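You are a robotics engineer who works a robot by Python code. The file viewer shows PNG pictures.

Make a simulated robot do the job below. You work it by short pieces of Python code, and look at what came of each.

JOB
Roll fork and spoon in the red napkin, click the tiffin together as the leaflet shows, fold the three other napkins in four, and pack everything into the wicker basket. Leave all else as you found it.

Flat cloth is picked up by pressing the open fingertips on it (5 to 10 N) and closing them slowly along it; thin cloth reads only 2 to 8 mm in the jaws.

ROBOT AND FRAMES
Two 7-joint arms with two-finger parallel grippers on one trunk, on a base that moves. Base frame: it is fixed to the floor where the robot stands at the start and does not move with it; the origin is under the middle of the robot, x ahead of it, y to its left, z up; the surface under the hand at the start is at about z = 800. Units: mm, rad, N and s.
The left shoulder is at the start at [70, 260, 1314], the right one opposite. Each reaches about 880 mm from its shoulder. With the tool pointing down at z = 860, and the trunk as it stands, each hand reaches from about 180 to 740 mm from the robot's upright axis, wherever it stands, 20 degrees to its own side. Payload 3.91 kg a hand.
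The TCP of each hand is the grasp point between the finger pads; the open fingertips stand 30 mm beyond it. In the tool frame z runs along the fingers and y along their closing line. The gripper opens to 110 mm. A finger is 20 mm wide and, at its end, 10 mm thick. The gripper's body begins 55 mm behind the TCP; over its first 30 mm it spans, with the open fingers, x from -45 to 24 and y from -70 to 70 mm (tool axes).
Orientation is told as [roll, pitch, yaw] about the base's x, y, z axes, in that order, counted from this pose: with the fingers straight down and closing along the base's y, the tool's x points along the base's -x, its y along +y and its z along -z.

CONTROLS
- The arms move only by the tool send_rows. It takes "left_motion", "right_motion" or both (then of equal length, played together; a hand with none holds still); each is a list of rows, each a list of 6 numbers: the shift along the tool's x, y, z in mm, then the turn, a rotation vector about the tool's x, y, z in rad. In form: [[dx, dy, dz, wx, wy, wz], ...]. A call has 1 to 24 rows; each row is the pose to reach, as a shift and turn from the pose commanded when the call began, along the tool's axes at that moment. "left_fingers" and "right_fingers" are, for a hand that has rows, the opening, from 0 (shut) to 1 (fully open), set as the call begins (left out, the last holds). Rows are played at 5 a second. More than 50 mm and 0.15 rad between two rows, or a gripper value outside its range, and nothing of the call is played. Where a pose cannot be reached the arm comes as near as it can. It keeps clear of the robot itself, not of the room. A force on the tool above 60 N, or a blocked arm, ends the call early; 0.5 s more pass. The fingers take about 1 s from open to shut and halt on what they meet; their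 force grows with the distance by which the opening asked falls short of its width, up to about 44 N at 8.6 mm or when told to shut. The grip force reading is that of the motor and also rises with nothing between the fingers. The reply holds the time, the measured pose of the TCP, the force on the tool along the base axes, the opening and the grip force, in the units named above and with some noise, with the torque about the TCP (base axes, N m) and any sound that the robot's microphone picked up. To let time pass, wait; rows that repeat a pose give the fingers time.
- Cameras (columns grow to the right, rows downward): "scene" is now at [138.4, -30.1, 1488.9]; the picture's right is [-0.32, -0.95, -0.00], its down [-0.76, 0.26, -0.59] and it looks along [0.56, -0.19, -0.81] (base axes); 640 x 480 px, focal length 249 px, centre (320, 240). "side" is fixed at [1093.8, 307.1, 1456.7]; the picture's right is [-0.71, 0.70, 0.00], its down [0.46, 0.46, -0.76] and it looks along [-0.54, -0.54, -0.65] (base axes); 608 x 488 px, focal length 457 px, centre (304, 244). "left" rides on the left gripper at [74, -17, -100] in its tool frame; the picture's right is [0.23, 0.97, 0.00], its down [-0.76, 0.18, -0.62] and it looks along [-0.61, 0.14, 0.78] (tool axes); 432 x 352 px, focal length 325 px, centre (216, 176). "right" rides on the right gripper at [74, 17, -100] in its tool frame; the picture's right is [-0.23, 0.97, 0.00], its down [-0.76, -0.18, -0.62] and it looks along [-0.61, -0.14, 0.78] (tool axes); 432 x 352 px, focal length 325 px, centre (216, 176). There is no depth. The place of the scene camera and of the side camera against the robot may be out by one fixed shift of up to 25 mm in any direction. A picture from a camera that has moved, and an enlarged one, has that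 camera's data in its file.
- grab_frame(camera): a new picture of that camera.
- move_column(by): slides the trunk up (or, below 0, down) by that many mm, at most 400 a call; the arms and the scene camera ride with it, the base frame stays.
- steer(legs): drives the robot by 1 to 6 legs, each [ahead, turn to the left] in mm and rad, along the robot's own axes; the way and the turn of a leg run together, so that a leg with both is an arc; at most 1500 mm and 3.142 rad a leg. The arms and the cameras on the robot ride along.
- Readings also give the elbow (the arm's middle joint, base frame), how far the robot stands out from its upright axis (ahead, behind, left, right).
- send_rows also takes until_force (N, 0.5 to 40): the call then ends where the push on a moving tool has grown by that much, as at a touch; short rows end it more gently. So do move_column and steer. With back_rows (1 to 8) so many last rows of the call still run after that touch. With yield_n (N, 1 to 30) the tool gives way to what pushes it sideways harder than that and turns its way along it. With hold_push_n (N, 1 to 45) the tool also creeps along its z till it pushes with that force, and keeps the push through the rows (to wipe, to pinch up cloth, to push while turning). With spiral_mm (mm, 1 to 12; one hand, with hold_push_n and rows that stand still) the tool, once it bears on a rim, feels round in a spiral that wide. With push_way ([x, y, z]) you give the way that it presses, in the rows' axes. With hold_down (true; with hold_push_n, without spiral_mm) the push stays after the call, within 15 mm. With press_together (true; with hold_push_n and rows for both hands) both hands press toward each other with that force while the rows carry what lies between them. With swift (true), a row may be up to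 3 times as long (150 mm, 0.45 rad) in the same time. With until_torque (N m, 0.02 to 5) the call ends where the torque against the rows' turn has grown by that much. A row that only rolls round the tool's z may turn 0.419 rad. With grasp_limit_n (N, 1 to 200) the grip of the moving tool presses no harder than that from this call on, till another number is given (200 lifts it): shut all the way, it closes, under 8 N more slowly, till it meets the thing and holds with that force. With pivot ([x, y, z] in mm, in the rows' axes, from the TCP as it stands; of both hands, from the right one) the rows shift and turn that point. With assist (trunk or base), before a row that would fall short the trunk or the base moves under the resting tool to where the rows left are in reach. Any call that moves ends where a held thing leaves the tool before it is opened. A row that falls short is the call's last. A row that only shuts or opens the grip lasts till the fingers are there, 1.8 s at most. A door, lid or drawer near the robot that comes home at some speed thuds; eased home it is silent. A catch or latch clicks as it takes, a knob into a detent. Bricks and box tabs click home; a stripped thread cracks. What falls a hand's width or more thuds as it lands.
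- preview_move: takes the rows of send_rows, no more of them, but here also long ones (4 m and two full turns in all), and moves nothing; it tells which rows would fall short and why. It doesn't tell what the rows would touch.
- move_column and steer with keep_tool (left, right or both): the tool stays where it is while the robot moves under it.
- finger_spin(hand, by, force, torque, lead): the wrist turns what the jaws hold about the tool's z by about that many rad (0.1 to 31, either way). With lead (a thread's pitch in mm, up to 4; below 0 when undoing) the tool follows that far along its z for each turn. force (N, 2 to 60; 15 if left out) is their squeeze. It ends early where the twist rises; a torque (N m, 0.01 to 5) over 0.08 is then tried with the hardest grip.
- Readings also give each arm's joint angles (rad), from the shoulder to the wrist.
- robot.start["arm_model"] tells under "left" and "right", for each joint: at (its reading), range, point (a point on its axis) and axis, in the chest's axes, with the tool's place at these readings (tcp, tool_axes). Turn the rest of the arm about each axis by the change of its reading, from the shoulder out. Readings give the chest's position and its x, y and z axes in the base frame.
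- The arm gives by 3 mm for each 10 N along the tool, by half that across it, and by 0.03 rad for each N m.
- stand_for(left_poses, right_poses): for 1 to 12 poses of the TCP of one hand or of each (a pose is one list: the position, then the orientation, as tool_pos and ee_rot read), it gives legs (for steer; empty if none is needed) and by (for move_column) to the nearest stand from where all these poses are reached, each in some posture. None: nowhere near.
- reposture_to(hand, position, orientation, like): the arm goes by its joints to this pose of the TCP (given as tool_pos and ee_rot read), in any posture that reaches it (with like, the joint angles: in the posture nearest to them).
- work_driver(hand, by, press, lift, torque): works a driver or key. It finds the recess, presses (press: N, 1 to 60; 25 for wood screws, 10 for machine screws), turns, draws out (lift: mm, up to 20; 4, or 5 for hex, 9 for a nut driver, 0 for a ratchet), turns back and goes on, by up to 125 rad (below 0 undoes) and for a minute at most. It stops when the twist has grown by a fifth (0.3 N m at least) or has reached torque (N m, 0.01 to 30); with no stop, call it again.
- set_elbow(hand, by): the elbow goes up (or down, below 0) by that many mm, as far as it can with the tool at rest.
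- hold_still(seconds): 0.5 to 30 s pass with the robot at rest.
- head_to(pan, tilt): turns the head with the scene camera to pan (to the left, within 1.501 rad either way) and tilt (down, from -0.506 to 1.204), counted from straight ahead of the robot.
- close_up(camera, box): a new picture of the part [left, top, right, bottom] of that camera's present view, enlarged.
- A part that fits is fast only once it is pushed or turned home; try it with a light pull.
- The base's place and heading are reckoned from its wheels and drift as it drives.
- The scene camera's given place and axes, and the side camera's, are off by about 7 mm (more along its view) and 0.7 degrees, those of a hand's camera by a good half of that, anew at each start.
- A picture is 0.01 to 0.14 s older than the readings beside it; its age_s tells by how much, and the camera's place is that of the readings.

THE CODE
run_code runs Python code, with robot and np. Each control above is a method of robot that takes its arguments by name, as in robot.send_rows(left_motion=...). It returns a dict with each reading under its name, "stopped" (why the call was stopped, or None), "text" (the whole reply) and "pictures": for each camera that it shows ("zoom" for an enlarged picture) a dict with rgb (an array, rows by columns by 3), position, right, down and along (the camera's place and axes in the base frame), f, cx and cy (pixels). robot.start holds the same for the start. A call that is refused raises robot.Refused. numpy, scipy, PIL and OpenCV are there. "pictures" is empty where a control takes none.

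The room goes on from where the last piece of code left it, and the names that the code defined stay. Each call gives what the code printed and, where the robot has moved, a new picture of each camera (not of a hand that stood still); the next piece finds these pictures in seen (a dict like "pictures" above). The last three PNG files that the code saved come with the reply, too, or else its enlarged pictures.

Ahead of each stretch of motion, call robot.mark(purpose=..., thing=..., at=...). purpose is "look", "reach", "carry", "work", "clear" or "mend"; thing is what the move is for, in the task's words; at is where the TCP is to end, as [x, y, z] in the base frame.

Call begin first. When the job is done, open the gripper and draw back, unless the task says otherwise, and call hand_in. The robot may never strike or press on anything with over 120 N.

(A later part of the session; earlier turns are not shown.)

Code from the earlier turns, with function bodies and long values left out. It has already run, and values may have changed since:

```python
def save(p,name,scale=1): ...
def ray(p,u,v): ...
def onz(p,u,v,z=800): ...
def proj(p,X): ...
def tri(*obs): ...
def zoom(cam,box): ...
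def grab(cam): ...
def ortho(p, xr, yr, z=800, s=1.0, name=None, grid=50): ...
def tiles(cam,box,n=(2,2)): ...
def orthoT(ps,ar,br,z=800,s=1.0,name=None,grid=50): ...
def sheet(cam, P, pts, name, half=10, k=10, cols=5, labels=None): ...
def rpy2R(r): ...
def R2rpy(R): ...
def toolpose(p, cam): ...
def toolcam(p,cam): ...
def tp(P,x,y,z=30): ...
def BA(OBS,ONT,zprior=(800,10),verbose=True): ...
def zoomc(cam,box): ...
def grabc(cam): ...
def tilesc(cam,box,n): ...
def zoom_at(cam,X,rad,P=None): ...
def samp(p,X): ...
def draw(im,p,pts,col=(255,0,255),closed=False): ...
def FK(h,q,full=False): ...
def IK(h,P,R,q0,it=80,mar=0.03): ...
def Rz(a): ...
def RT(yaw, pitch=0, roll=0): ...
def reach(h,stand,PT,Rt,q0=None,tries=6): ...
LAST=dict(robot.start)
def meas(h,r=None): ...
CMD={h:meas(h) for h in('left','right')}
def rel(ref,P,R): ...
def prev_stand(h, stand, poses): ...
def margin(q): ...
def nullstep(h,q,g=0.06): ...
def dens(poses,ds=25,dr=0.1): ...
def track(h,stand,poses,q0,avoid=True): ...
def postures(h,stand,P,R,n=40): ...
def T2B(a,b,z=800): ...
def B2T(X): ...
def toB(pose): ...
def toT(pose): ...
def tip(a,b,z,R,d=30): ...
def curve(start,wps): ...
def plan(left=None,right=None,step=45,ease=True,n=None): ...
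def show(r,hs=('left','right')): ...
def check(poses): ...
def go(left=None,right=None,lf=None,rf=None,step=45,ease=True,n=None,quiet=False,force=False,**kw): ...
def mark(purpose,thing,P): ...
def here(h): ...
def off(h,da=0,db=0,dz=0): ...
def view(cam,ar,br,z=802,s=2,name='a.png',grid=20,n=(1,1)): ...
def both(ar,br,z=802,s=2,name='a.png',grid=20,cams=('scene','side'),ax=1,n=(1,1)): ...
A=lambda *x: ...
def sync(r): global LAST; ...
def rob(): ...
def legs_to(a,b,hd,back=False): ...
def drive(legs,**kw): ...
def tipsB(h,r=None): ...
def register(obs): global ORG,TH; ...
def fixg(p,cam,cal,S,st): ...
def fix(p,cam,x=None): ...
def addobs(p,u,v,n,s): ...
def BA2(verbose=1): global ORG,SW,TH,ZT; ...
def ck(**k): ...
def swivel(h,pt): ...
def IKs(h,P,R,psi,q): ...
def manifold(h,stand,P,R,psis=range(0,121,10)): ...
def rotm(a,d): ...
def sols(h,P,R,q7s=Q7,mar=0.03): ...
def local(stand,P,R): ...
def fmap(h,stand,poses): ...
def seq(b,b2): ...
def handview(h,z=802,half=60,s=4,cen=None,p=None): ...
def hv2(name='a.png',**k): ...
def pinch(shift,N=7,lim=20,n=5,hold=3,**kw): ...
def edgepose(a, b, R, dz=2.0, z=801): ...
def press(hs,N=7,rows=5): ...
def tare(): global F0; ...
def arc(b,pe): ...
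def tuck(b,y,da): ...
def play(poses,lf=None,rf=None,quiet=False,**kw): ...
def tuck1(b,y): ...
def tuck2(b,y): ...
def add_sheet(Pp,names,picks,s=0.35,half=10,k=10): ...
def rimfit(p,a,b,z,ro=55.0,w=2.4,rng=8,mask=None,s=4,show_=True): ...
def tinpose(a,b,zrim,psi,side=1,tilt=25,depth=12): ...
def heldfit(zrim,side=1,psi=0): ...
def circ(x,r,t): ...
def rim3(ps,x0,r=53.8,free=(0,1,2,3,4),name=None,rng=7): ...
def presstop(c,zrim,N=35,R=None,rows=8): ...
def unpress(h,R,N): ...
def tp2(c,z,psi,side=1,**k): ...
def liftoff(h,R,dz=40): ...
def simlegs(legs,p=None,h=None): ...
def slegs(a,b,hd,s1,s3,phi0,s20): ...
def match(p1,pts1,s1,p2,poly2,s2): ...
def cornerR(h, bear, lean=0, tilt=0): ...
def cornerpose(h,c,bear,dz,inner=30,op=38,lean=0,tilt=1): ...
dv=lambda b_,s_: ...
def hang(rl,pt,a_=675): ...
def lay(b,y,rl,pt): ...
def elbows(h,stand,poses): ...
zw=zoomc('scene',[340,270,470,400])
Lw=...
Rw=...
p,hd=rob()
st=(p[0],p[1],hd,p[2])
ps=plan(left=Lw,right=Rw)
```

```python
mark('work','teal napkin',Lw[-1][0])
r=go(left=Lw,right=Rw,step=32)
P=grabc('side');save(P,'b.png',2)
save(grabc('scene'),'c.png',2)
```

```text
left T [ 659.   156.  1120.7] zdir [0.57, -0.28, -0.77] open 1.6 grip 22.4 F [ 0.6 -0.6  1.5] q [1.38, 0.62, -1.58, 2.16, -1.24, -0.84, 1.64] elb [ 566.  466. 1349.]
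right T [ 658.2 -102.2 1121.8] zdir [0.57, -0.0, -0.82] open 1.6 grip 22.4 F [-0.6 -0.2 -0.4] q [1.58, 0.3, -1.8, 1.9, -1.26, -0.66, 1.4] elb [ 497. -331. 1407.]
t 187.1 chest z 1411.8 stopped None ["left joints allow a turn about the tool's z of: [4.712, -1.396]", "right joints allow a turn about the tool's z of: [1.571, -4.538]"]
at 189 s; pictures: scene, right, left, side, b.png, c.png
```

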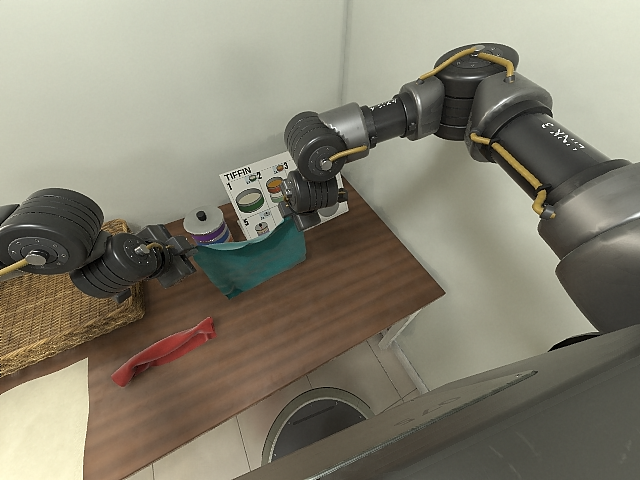

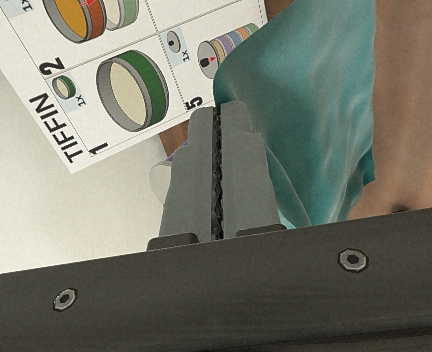

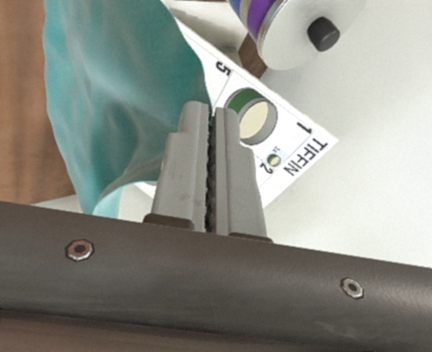

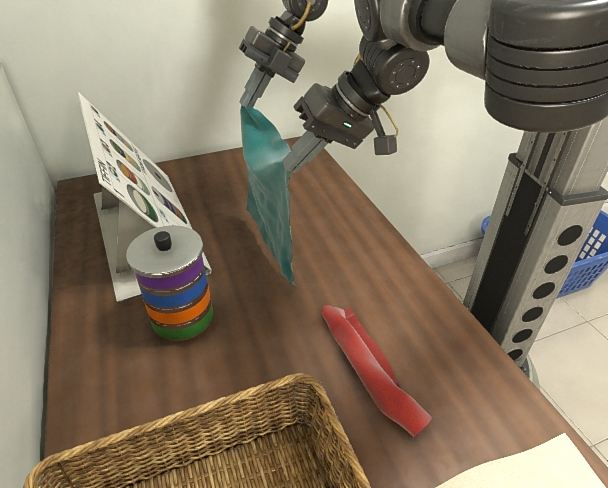

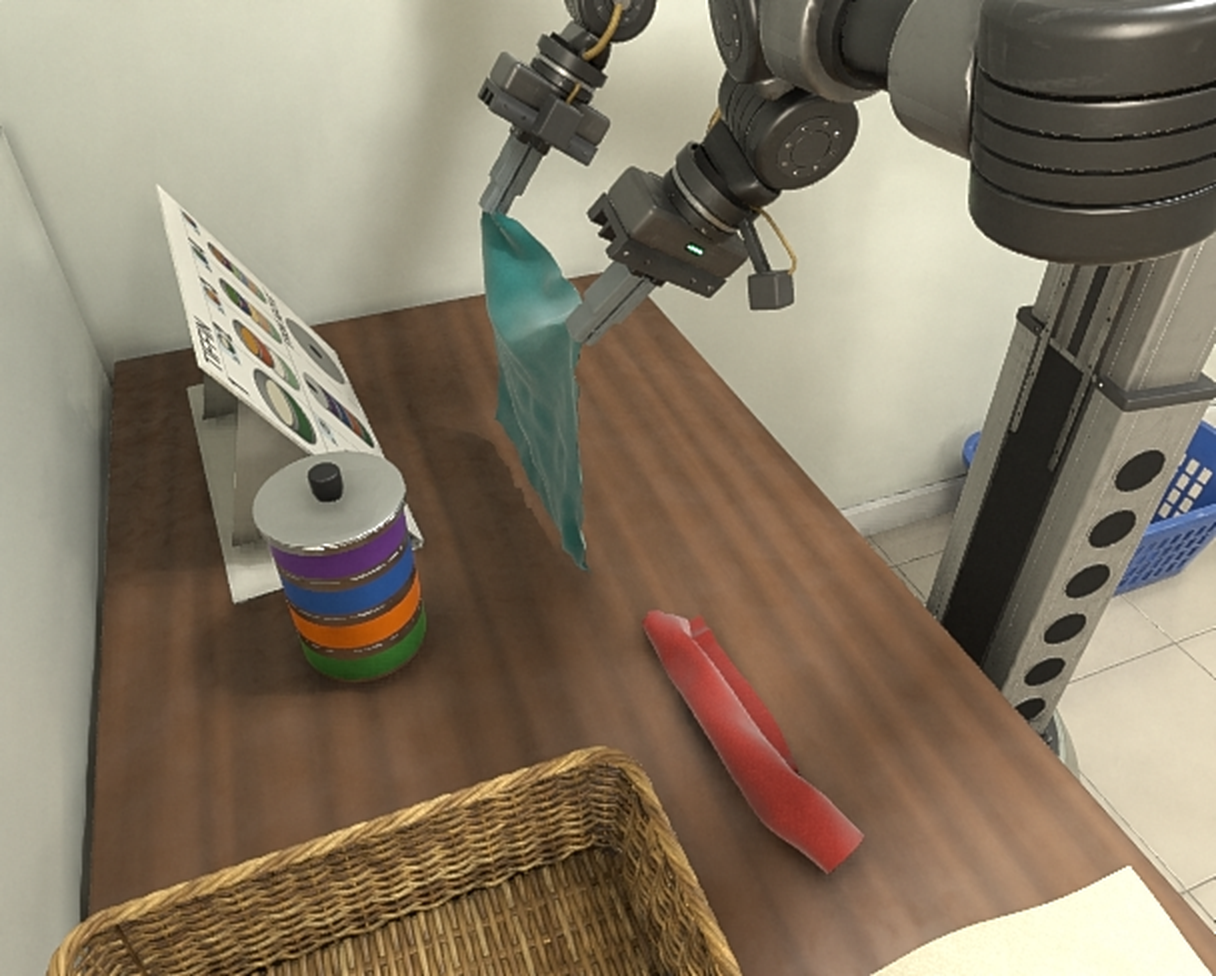

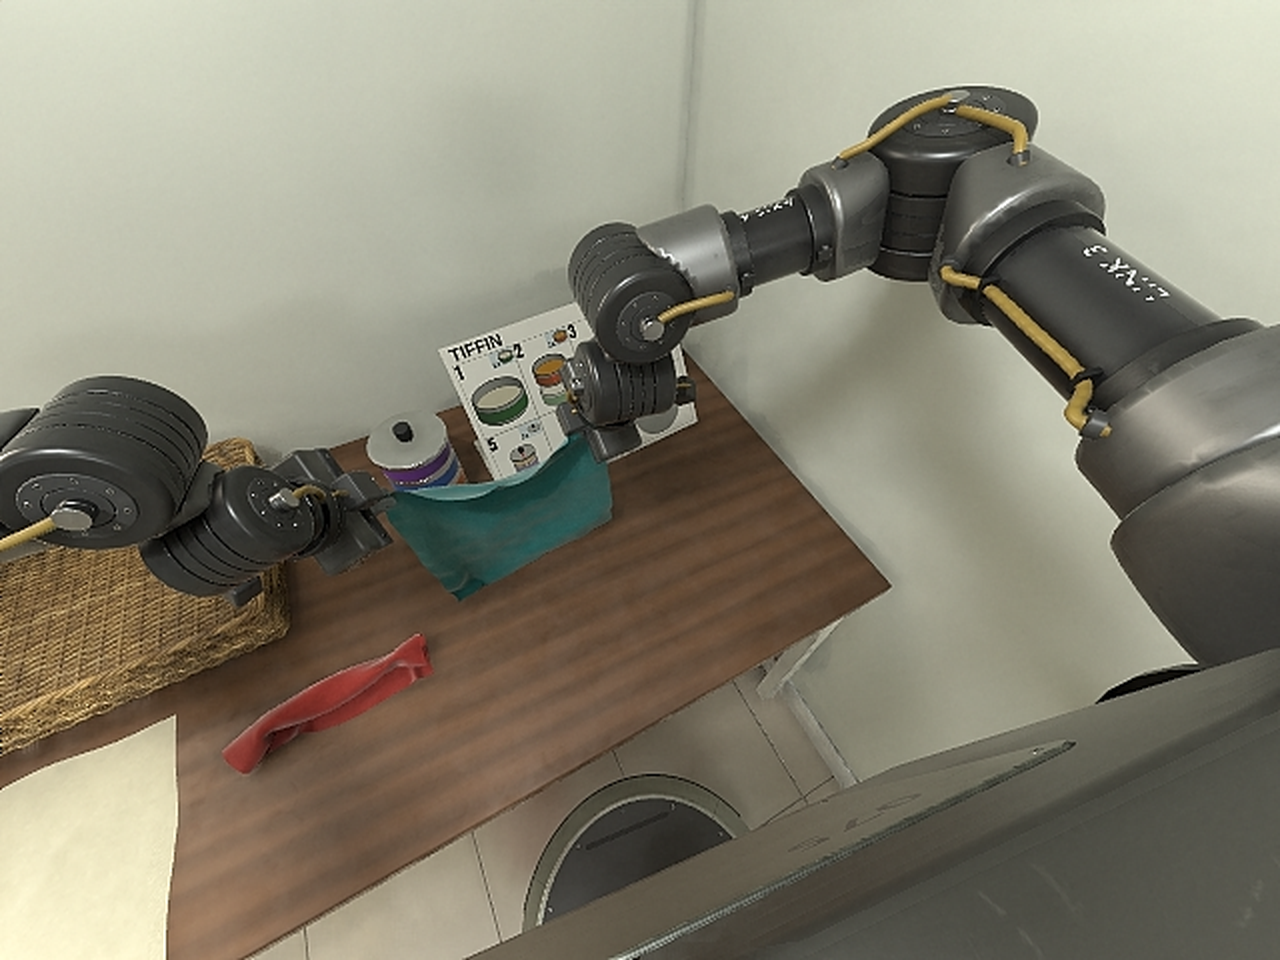

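```python
Z1=zoomc('scene',[180,195,330,308]);Z2=zoomc('side',[170,90,420,291])
save(Z1,'a.png',2);save(Z2,'b.png',2)
```

```text
at 189 s; pictures: a.png, b.png
```

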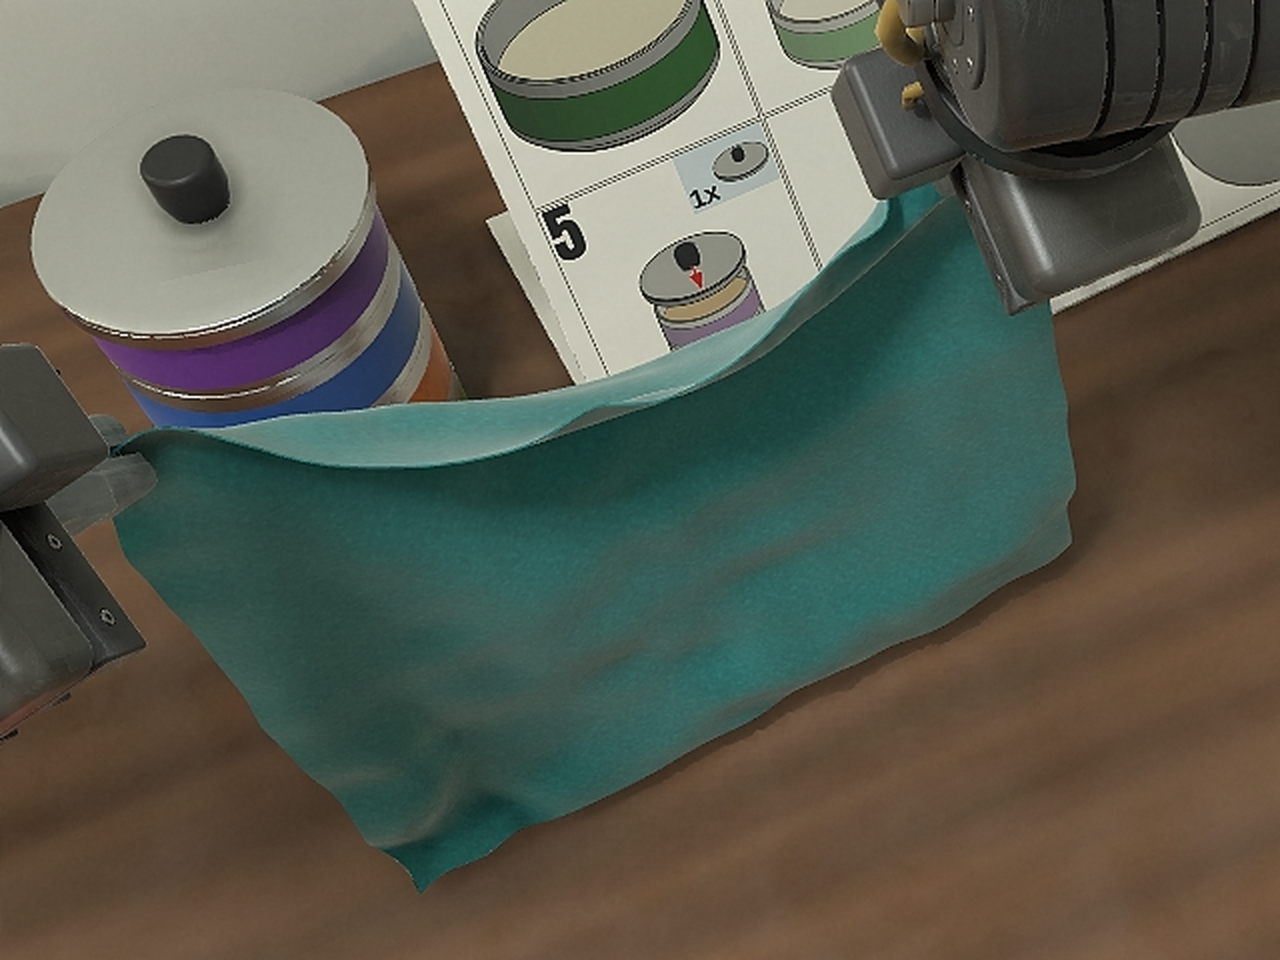

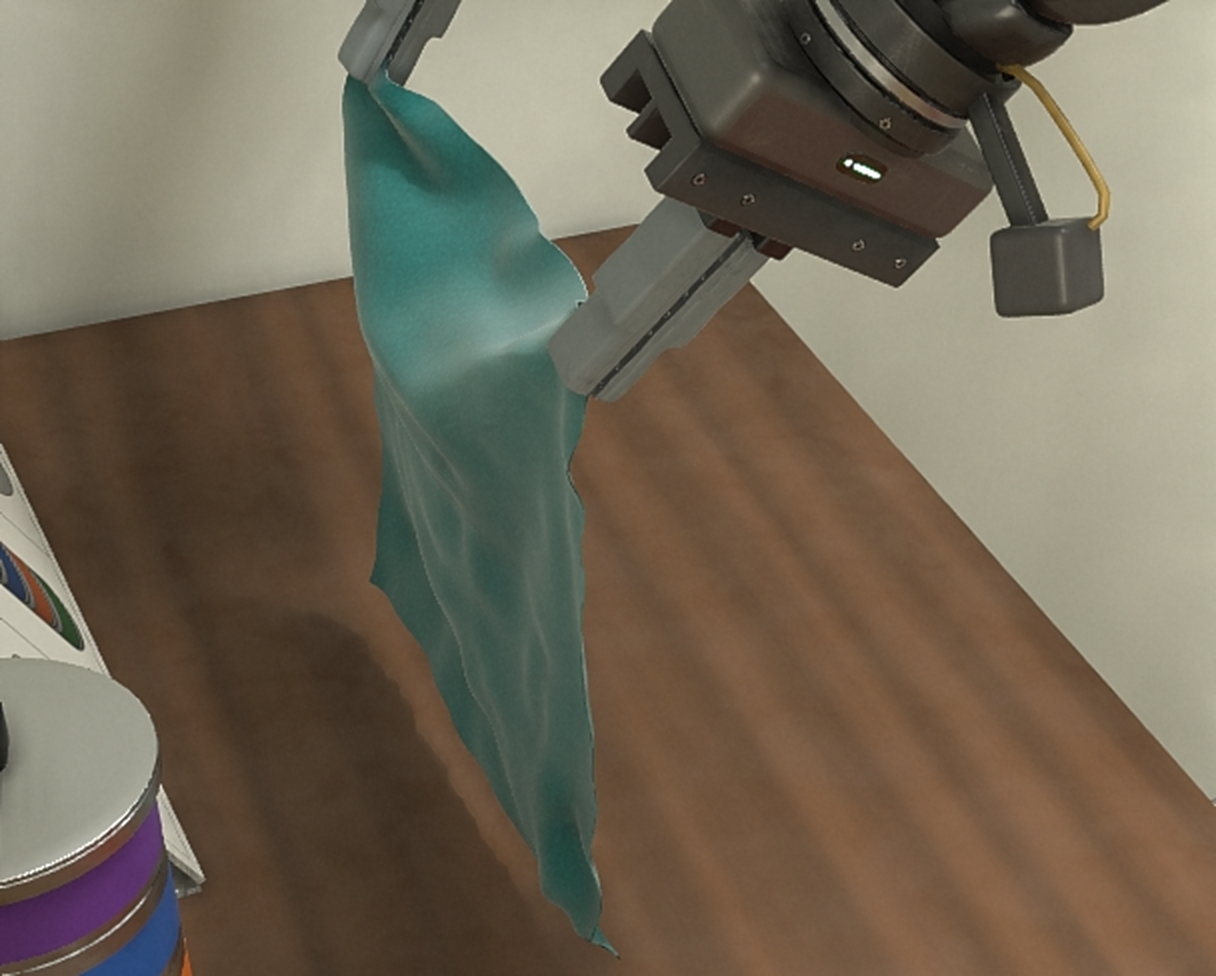

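```python
for n,a,b in [('BL',(421,893),(619,958)),('BR',(1072,542),(371,580)),('topmid',(600,407),(580,285))]:
    X,e=tri((Z1,a[0]/2,a[1]/2),(Z2,b[0]/2,b[1]/2));print(n,B2T(X),e)
for h in CMD:
    p,R=toT(meas(h));print(h,p+30*R[:,2])
```

```text
BL [664.7 144.  826.9] [0.2, 0.2]
BR [ 685.9 -135.   833.3] [0.1, 0.1]
topmid [ 641.4   28.  1070.8] [11.1, 11.1]
left [ 676.2  147.6 1097.6]
right [ 675.3 -102.2 1097.1]
at 189 s; pictures: none, as the robot has not moved
```

```python
def lay2(b,y,rl,a0=575): return [tip(a0,b,1075,RT(y,42,rl)),tip(a0+65,b,1003,RT(y,38,rl)),tip(a0+135,b,935,RT(y,35,rl)),tip(a0+75,b,890,RT(y,38,rl*.6)),tip(a0+12,b,815,RT(y,42,0))]
for a0 in (560,585):
    print(a0,ck(left=lay2(150,-90,-20,a0),right=lay2(-112,90,0,a0)))
    fmap('right',st,lay2(-112,90,0,a0));fmap('left',st,lay2(150,-90,-20,a0));elbows('right',st,lay2(-112,90,0,a0))
```

```text
560 left hand would fall short: row 3, 4 (row 3: joint 4, 5, 7 at its end (1 is at the shoulder); short by 13.0 mm and 0.017 rad; another posture of the a
                      -3        -2        -1        0         1         2         3
 540 -112 1097 p  42 |                      d                               O      |
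 607 -112 1027 p  38 |          ddddddddddddddddddddd           OOOOO              |
 678 -112  960 p  35 |       dddddddddddddddddddddddddddOOOOOOOOOO                 |
 617 -112  914 p  38 |        dddddddddddddddddddddOOOOOOOOOOOOOOO                 |
 552 -112  837 p  42 |          dddddddddddddOOOOOOOOOOOOOOOO                      |
                      -3        -2        -1        0         1         2         3
 540  158 1096 p  42 |                        dddddddOOOOO                         |
 607  158 1025 p  38 |     ddddddddddddddddddddddddddddddddddddOOOOOO              |
 678  158  958 p  35 |              ddddddddddddddddddddddOOOOOOOO                 |
 617  155  913 p  38 |            ddddddddddddddddddOOOOOOOOOOOOOOOO               |
 552  150  837 p  42 |           dddddddddOOOOOOOOOOOOOOOOOOOOOOOOOOOOOOO          |
[ 540. -112. 1097.] elbow b range (np.float64(-359.0), np.float64(-190.0))
[ 607. -112. 1027.] elbow b range (np.float64(-359.0), np.float64(-223.0))
[ 678. -112.  960.] elbow b range (np.float64(-348.0), np.float64(-84.0))
[ 617. -112.  914.] elbow b range (np.float64(-370.0), np.float64(-70.0))
[ 552. -112.  837.] elbow b range (np.float64(-362.0), np.float64(-74.0))
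585 left hand would fall short: row 3 (row 3: joint 5, 7 at its end (1 is at the shoulder); short by 8.0 mm and 0.017 rad; another posture of the arm reac
                      -3        -2        -1        0         1         2         3
 565 -112 1097 p  42 |                    Odd                                      |
 632 -112 1027 p  38 | d    ddddddddddddddddddddddddddd     ddOOOOOO               |
 703 -112  960 p  35 |       dddddddddddddddddddddddddddOOOOOOOOOO                 |
 642 -112  914 p  38 |        ddddddddddddddddddddddOOOOOOOOOOOOO                  |
 577 -112  837 p  42 |          ddddddddddddddOOOOOOOOOOOOOOOO                     |
                      -3        -2        -1        0         1         2         3
 565  158 1096 p  42 |                      ddddddOOOO                             |
 632  158 1025 p  38 |        ddddddddddddddddddddddddddddddddOOOOOO               |
 703  158  958 p  35 |              ddddddddddddddddddddddOOOOOOOO                 |
 642  155  913 p  38 |            ddddddddddddddddddddOOOOOOOOOOOOO                |
 577  150  837 p  42 |           ddddddddddOOOOOOOOOOOOOOOOOOOOOOOOOOOOO           |
[ 565. -112. 1097.] elbow b range (np.float64(-386.0), np.float64(-77.0))
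[ 632. -112. 1027.] elbow b range (np.float64(-361.0), np.float64(-72.0))
[ 703. -112.  960.] elbow b range (np.float64(-337.0), np.float64(-78.0))
[ 642. -112.  914.] elbow b range (np.float64(-361.0), np.float64(-69.0))
[ 577. -112.  837.] elbow b range (np.float64(-356.0), np.float64(-77.0))
at 189 s; pictures: scene, side
```

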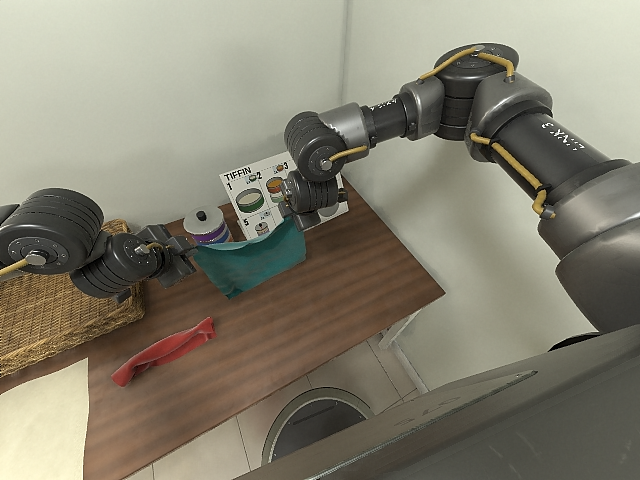

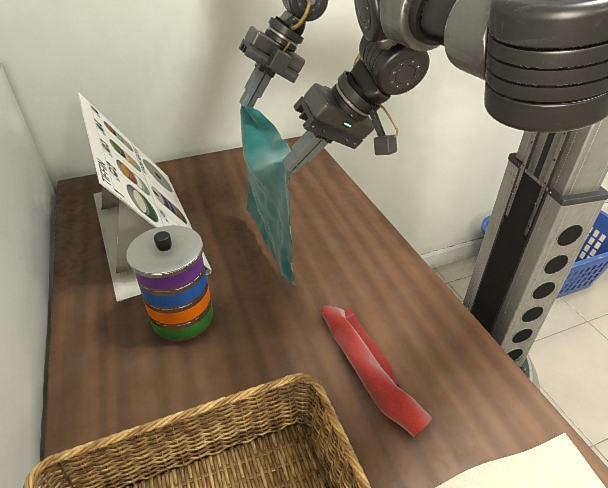

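```python
def lay2(b,y,rl,a0=575,p0=42): return [tip(a0,b,1075,RT(y,p0,rl)),tip(a0+65,b,1003,RT(y,38,rl)),tip(a0+135,b,935,RT(y,35,rl)),tip(a0+75,b,890,RT(y,38,rl*.6)),tip(a0+12,b,815,RT(y,42,0))]
for a0 in (580,595):
  for p0 in (42,50):
    for rl in (-10,-20,-30):
        print(a0,p0,rl,ck(left=lay2(150,-90,rl,a0,p0),right=lay2(-112,90,0,a0,p0))[:110])
```

```text
580 42 -10 left hand would fall short: row 3 (row 3: joint 5, 7 at its end (1 is at the shoulder); short by 11.0 mm and 0
580 42 -20 left hand would fall short: row 3 (row 3: joint 5, 7 at its end (1 is at the shoulder); short by 13.0 mm and 0
580 42 -30 left hand would fall short: row 4, 5, 6, 7, 8, 9, 10, 11, 12 (row 4: joint 5 at its end (1 is at the shoulder)
580 50 -10 left hand would fall short: row 3, 4 (row 3: joint 5, 7 at its end (1 is at the shoulder); short by 27.0 mm an
580 50 -20 left hand would fall short: row 3, 4 (row 3: joint 5, 7 at its end (1 is at the shoulder); short by 33.0 mm an
580 50 -30 left hand would fall short: row 3, 4, 5 (row 3: joint 5 at its end (1 is at the shoulder); short by 31.0 mm an
595 42 -10 every row is in reach
595 42 -20 every row is in reach
595 42 -30 every row is in reach
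595 50 -10 left hand would fall short: row 3 (row 3: joint 5, 7 at its end (1 is at the shoulder); short by 23.0 mm and 0
595 50 -20 left hand would fall short: row 3 (row 3: joint 5, 7 at its end (1 is at the shoulder); short by 26.0 mm and 0
595 50 -30 left hand would fall short: row 3, 5, 6, 7, 8, 9, 10, 11, 12, 13 (row 3: joint 5 at its end (1 is at the shoul
at 189 s; pictures: scene, side
```

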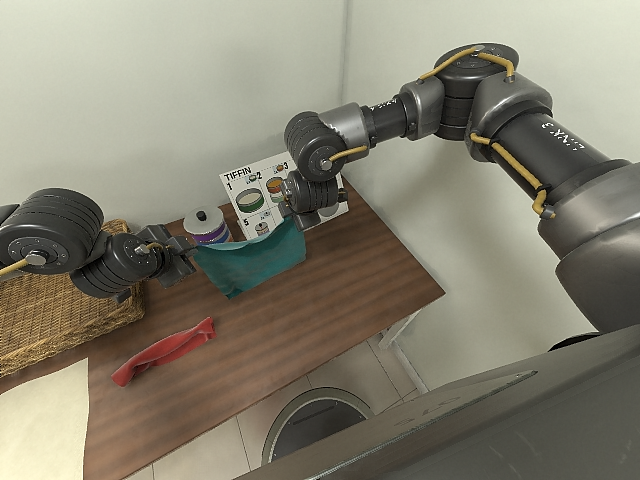

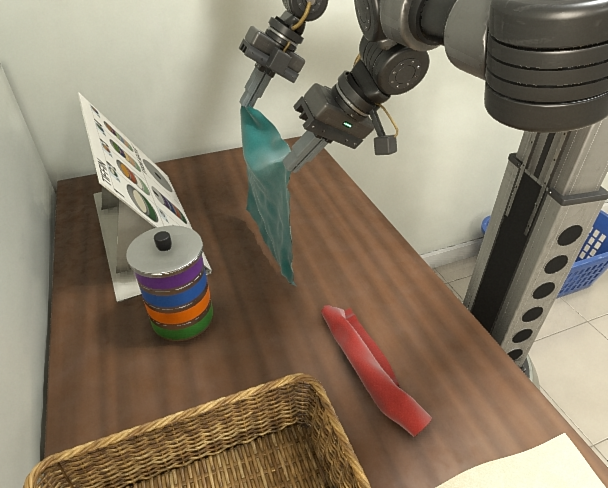

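```python
def lay3(b,y,rl,pt=35): return [tip(655,b,1066,RT(y,pt,rl)),tip(590,b,1000,RT(y,pt,rl)),tip(525,b,935,RT(y,pt,rl)),tip(540,b,912,RT(y,pt*.75,rl)),tip(590,b,880,RT(y,pt*.3,rl))]
Lw=lay3(151,-90,-20);Rw=lay3(-111,90,0)
for pe in(-5,-12,-20):print(pe,ck(left=Lw+[tip(650,151,815,RT(-90,pe,-20))],right=Rw+[tip(650,-111,815,RT(90,pe,0))]))
mark('work','teal napkin',Lw[-1][0])
r=go(left=Lw,right=Rw,step=26)
both((460,760),(-190,210),s=2,name='a.png')
save(zoomc('side',[170,120,420,321]),'b.png',2)
```

```text
-5 left hand would fall short: row 7 (row 7: the arm can't take that pose from this posture; short by 23.0 mm and 0.122 rad; another posture of the arm r
-12 left hand would fall short: row 5 (row 5: joint 3 at its end (1 is at the shoulder); short by 4.0 mm and 0.0 rad; another posture of the arm reaches t
-20 left hand would fall short: row 5 (row 5: joint 3 at its end (1 is at the shoulder); short by 4.0 mm and 0.0 rad; another posture of the arm reaches t
Traceback (most recent call last):
  File "code104", line 5, in <module>
    r=go(left=Lw,right=Rw,step=26)
  File "code14", line 64, in go
    if 'short' in t and not force: raise RuntimeError(t)
                                   ^^^^^^^^^^^^^^^^^^^^^
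RuntimeError: left hand would fall short: row 10 (row 10: joint 3 at its end (1 is at the shoulder); short by 13.0 mm and 0.052 rad; another posture of the arm reaches the last pose; with assist the robot looks for a place from which the rows are in reach)
at 189 s; pictures: scene, side
```

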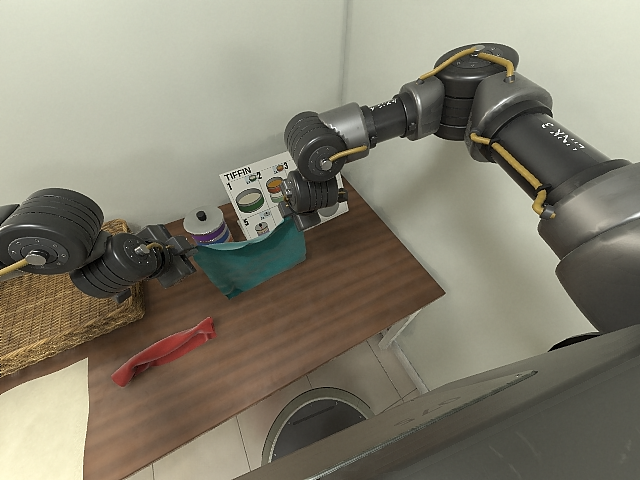

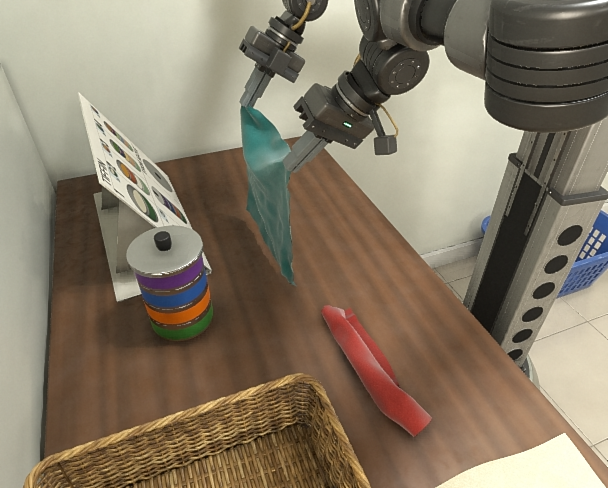

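```python
def lay3(b,y,rl,a0=670,pt=35,pe=-10,rl2=None):
    rl2=rl if rl2 is None else rl2
    return [tip(a0,b,1066,RT(y,pt,rl)),tip(a0-65,b,1000,RT(y,pt,rl)),tip(a0-130,b,935,RT(y,pt*.85,rl2)),tip(a0-115,b,912,RT(y,pt*.6,rl2)),tip(a0-65,b,880,RT(y,pt*.25,rl2)),tip(a0-5,b,815,RT(y,pe,rl2))]
for a0 in(660,672):
  for pt in(25,35):
    for rl2 in(-10,-20,-30):
        print(a0,pt,rl2,ck(left=lay3(151,-90,-20,a0,pt,-12,rl2),step=26)[:100])
    print('R',ck(right=lay3(-111,90,0,a0,pt,-12),step=26)[:100])
```

```text
660 25 -10 every row is in reach
660 25 -20 every row is in reach
660 25 -30 every row is in reach
R right hand would fall short: row 18 (row 18: joint 3 at its end (1 is at the shoulder); short by 11.
660 35 -10 every row is in reach
660 35 -20 every row is in reach
660 35 -30 every row is in reach
R right hand would fall short: row 19 (row 19: joint 3 at its end (1 is at the shoulder); short by 11.
672 25 -10 every row is in reach
672 25 -20 every row is in reach
672 25 -30 every row is in reach
R right hand would fall short: row 17, 18 (row 17: the arm can't take that pose from this posture; sho
672 35 -10 every row is in reach
672 35 -20 every row is in reach
672 35 -30 every row is in reach
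R right hand would fall short: row 18, 19 (row 18: joint 3 at its end (1 is at the shoulder); short by
at 189 s; pictures: scene, side
```

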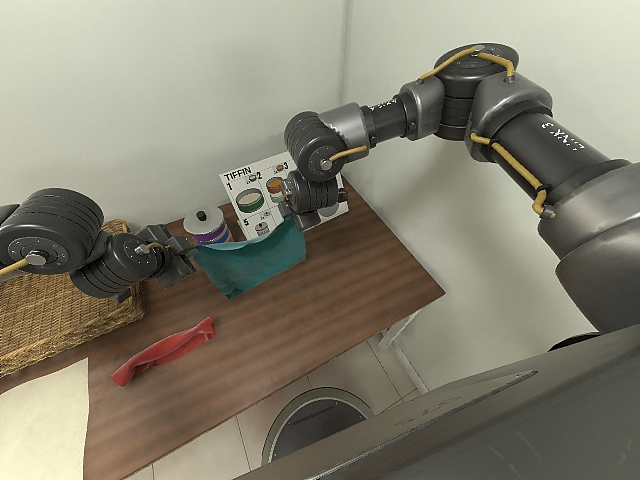

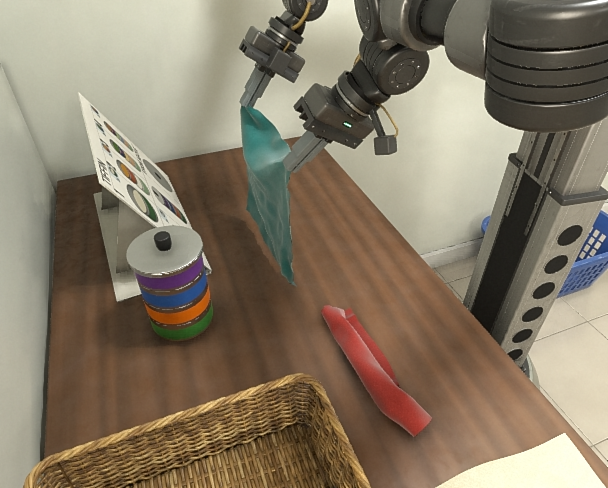

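```python
def layR(b,a0=660,pt=30,pe=-10,re=15,ye=90):
    return [tip(a0,b,1066,RT(90,pt,0)),tip(a0-65,b,1000,RT(90,pt,0)),tip(a0-130,b,935,RT(90,pt*.85,0)),tip(a0-115,b,912,RT(90,pt*.6,0)),tip(a0-65,b,880,RT(90,pt*.25,re*.4)),tip(a0-5,b,815,RT(ye,pe,re))]
for pe in(0,-5,-12):
    for re in(0,10,20):
        print(pe,re,ck(right=layR(-111,660,30,pe,re),step=26)[:100])
elbows('right',st,layR(-111,660,30,-10,20))
```

```text
0 0 every row is in reach
0 10 every row is in reach
0 20 every row is in reach
-5 0 every row is in reach
-5 10 every row is in reach
-5 20 every row is in reach
-12 0 right hand would fall short: row 18 (row 18: joint 3 at its end (1 is at the shoulder); short by 11.
-12 10 right hand would fall short: row 18 (row 18: joint 3 at its end (1 is at the shoulder); short by 5.0
-12 20 every row is in reach
[ 645. -111. 1092.] elbow b range (np.float64(-344.0), np.float64(-110.0))
[ 580. -111. 1026.] elbow b range (np.float64(-330.0), np.float64(-89.0))
[ 517. -111.  962.] elbow b range (np.float64(-334.0), np.float64(-139.0))
[ 536. -111.  941.] elbow b range (np.float64(-349.0), np.float64(-124.0))
[ 591. -115.  909.] elbow b range (np.float64(-347.0), np.float64(-131.0))
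[ 660. -121.  843.] elbow b range (np.float64(-209.0), np.float64(-153.0))
at 189 s; pictures: scene, side
```

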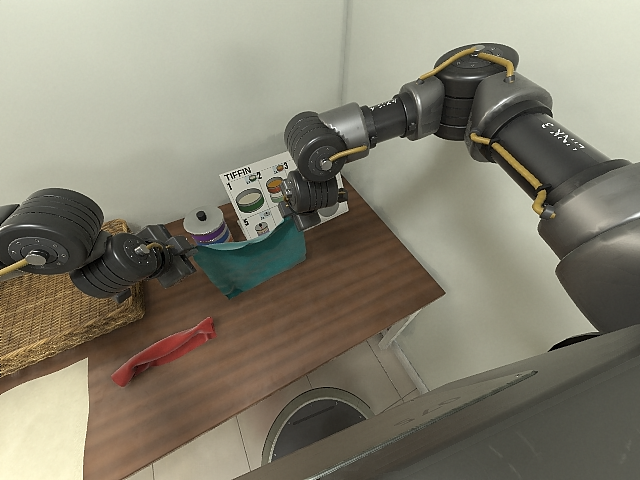

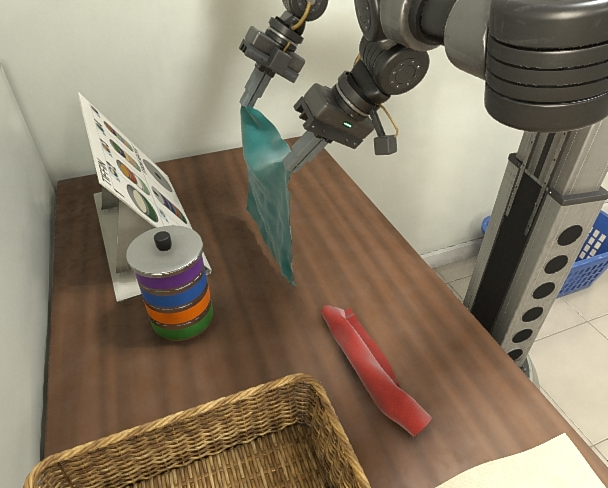

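```python
Lw=lay3(151,-90,-20,660,30,-12,-20)[:-1];Rw=layR(-111,660,30,-10,20)[:-1]
mark('work','teal napkin',Lw[-1][0])
r=go(left=Lw,right=Rw,step=26)
both((460,760),(-190,210),s=2,name='a.png')
save(zoomc('side',[170,120,420,321]),'b.png',2)
```

```text
left T [590.5 161.2 907.7] zdir [0.13, -0.34, -0.93] open 1.6 grip 22.3 F [-0.2 -0.2  0.5] q [0.99, 0.63, -1.65, 1.74, -0.78, -0.48, 1.0] elb [ 518.  475. 1232.]
right T [ 590.1 -115.   909.2] zdir [0.13, 0.14, -0.98] open 1.6 grip 22.4 F [-0.8 -0.1  0.1] q [1.21, 0.34, -1.88, 1.5, -0.91, -0.34, 0.94] elb [ 464. -343. 1276.]
t 191.8 chest z 1413.2 stopped None ["left joints allow a turn about the tool's z of: [4.363, -2.269]", "right joints allow a turn about the tool's z of: [2.269, -4.189]"]
at 192 s; pictures: scene, right, left, side, a.png, b.png
```

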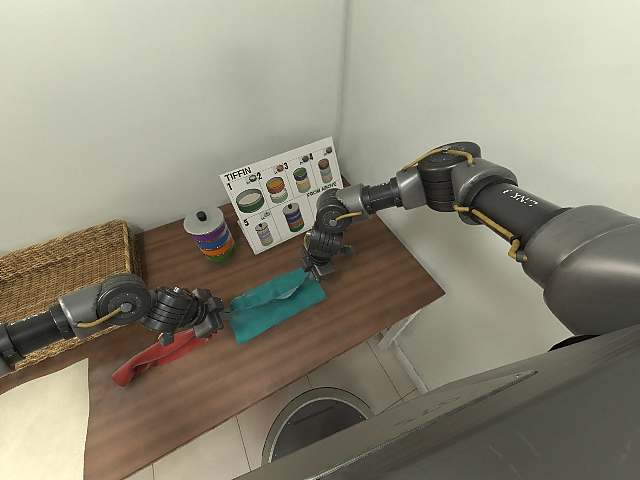

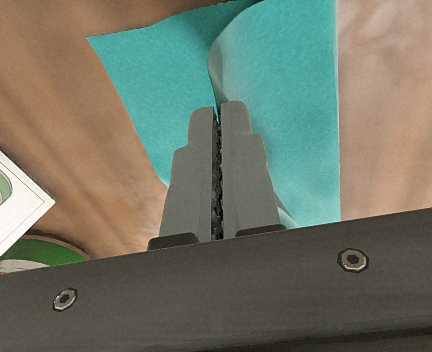

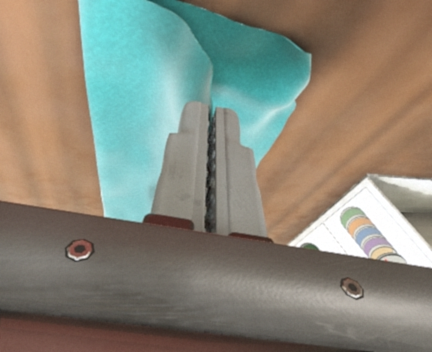

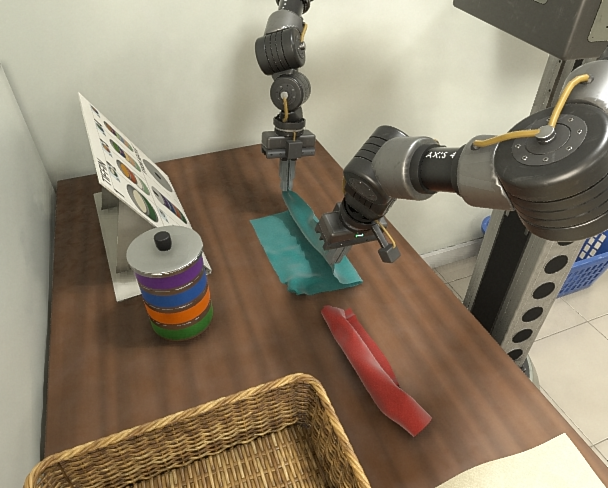

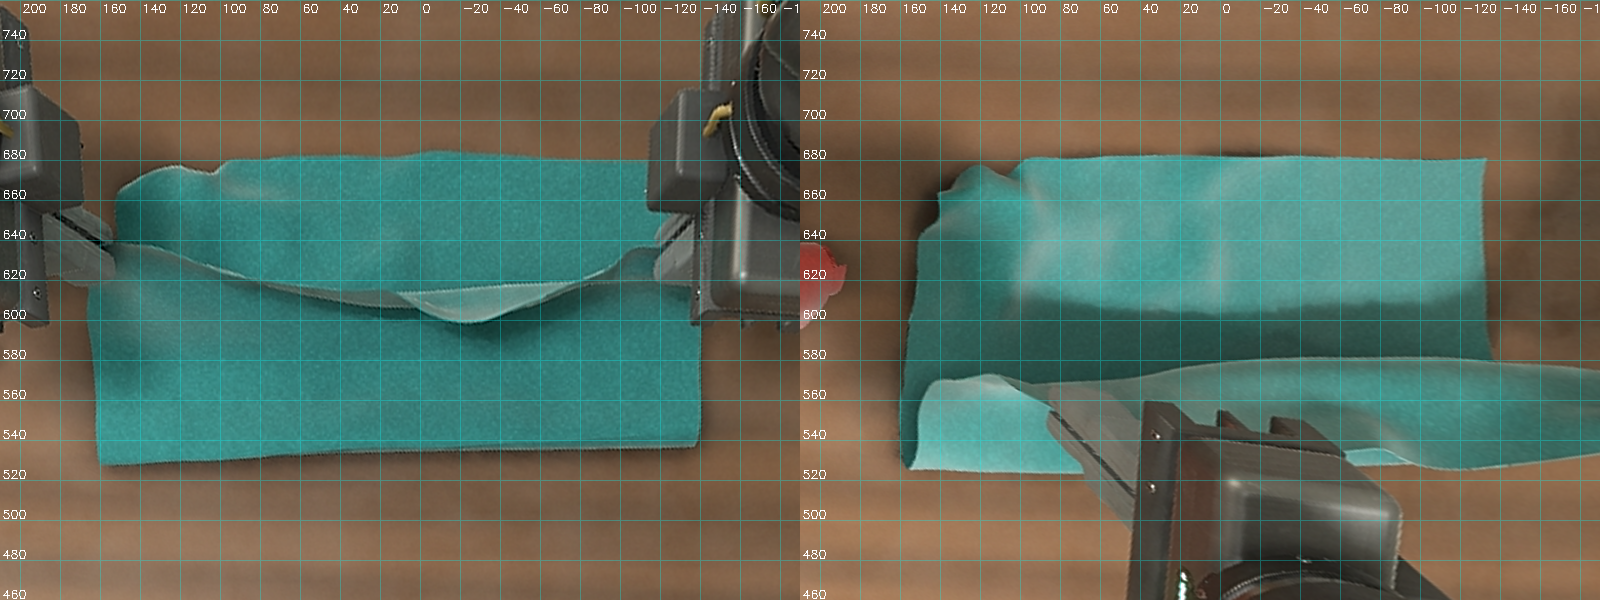

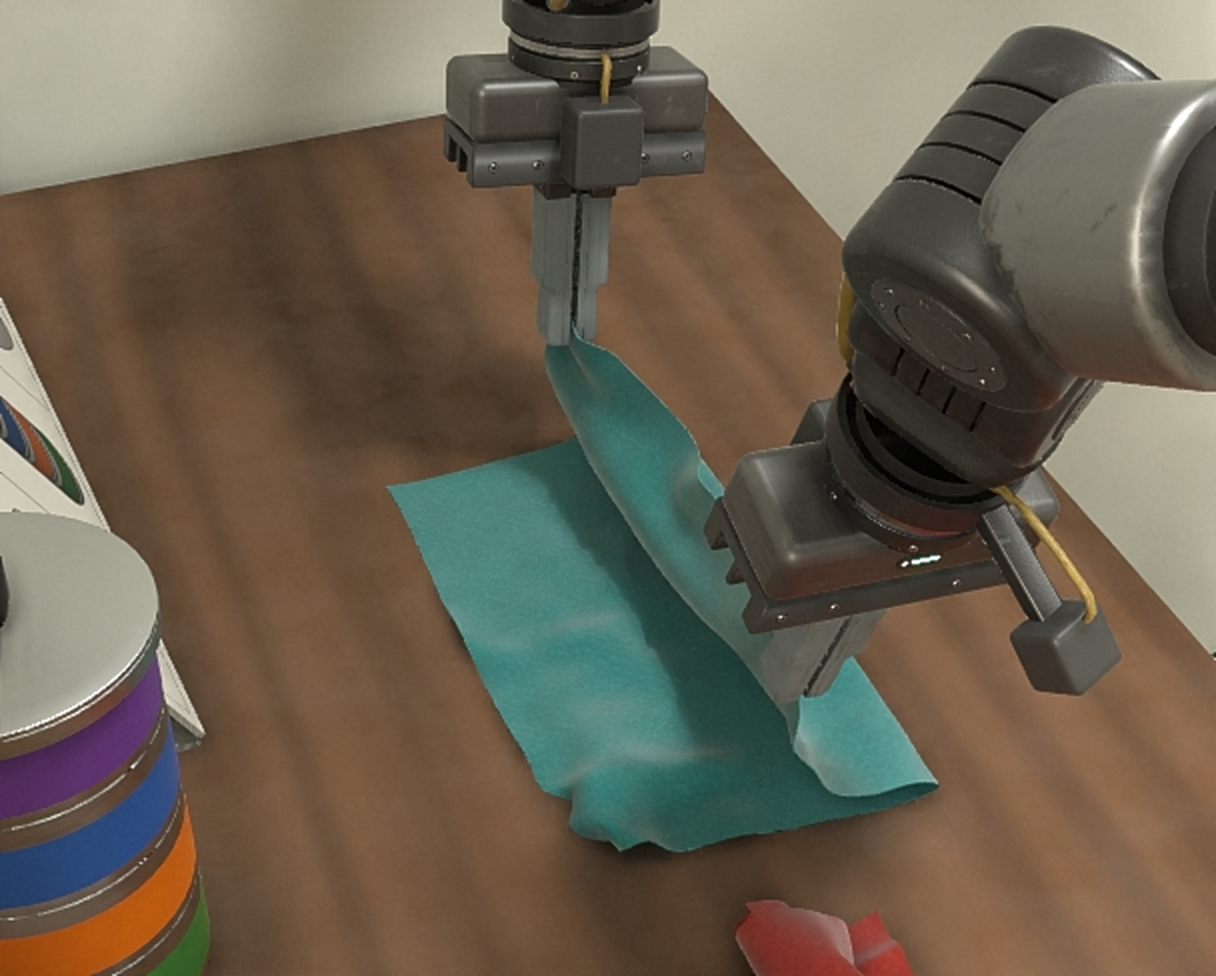

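```python
X=T2B(660,135,805)
save(zoom_at('side',X,50),'a.png',1.5);save(zoom_at('scene',X,50),'b.png',1.5)
save(zoomc('left',[190,0,370,147]),'c.png',2)
```

```text
at 192 s; pictures: a.png, b.png, c.png
```

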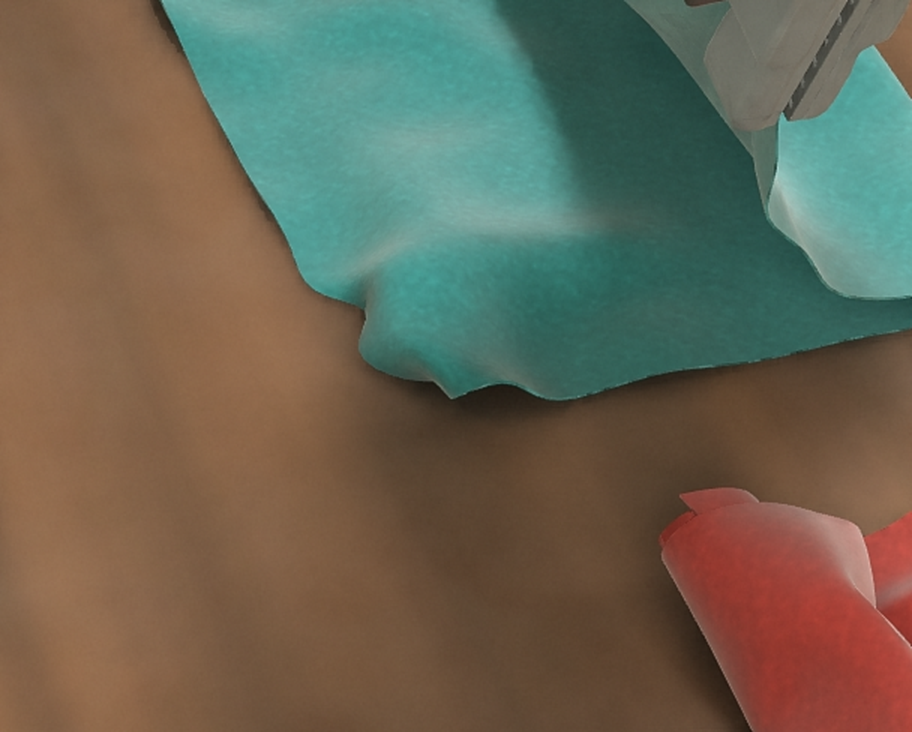

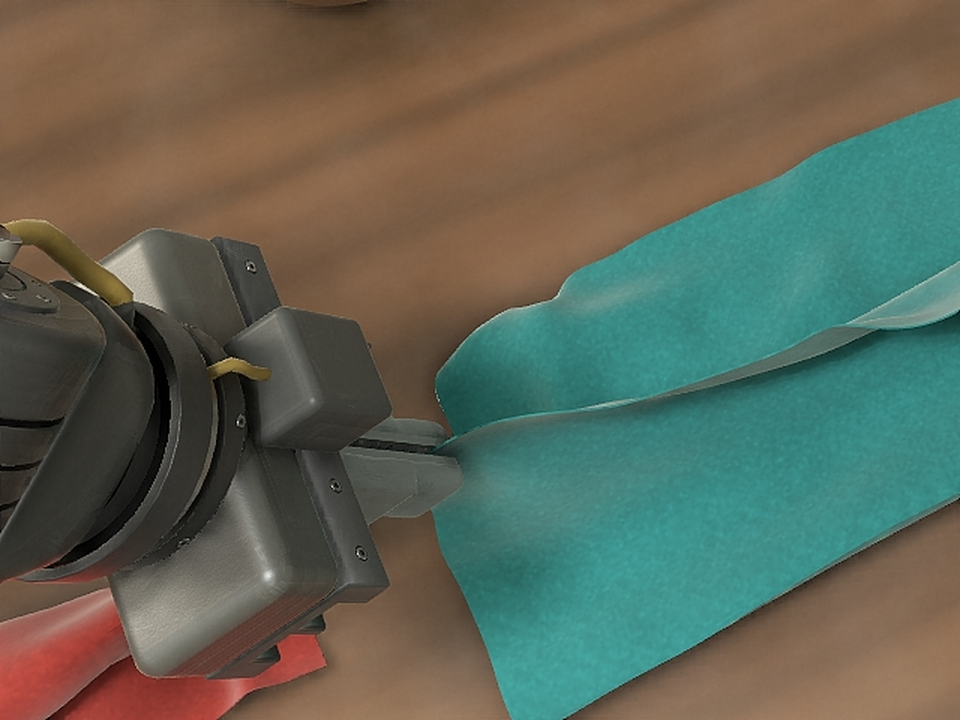

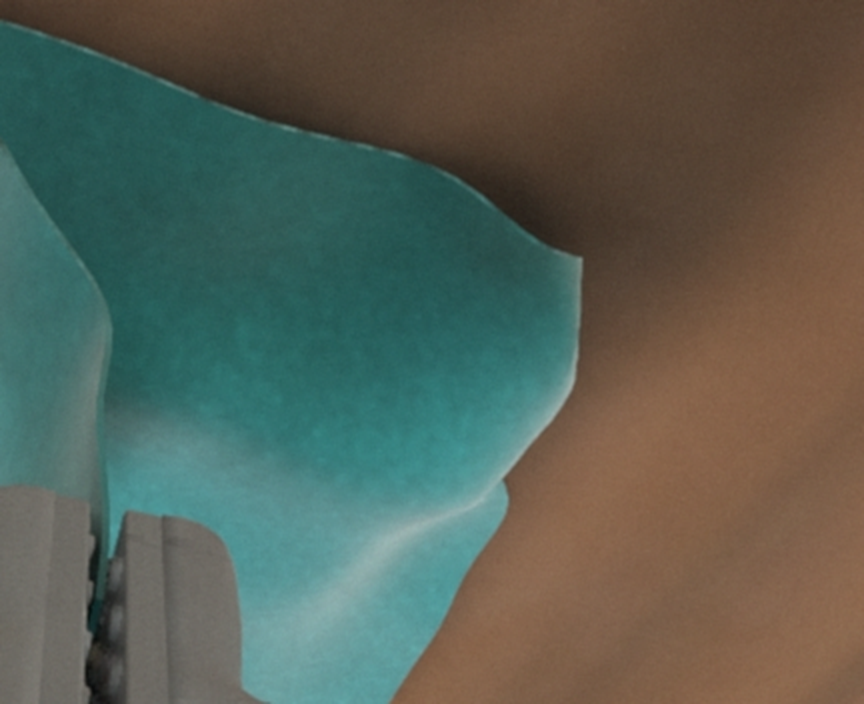

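```python
Lw=[tip(632,147,848,RT(-90,-2,-20)),tip(660,145,812,RT(-90,-10,-20))];Rw=[tip(632,-117,848,RT(90,0,15)),tip(660,-120,812,RT(90,-8,20))]
print(ck(left=Lw,right=Rw))
mark('work','teal napkin',Lw[-1][0])
r=go(left=Lw,right=Rw,step=22)
both((460,760),(-190,210),s=2,name='a.png')
save(zoomc('side',[170,120,420,321]),'b.png',2)
```

```text
every row is in reach
left T [665.5 154.3 840. ] zdir [-0.17, -0.34, -0.93] open 1.6 grip 22.6 F [-0.8  0.3 -0.2] q [1.04, 0.29, -1.72, 0.84, -0.92, 0.2, 0.66] elb [ 547.  351. 1220.]
right T [ 663.7 -129.9  839.8] zdir [-0.14, 0.34, -0.93] open 1.6 grip 22.4 F [-0.6 -0.1 -0.2] q [1.07, -0.1, -2.39, 0.26, -0.67, 0.85, 0.68] elb [ 465. -184. 1213.]
t 193.9 chest z 1412.8 stopped None ["left joints allow a turn about the tool's z of: [4.189, -4.538]", "right joints allow a turn about the tool's z of: [2.269, -4.014]"]
at 194 s; pictures: scene, right, left, side, a.png, b.png
```

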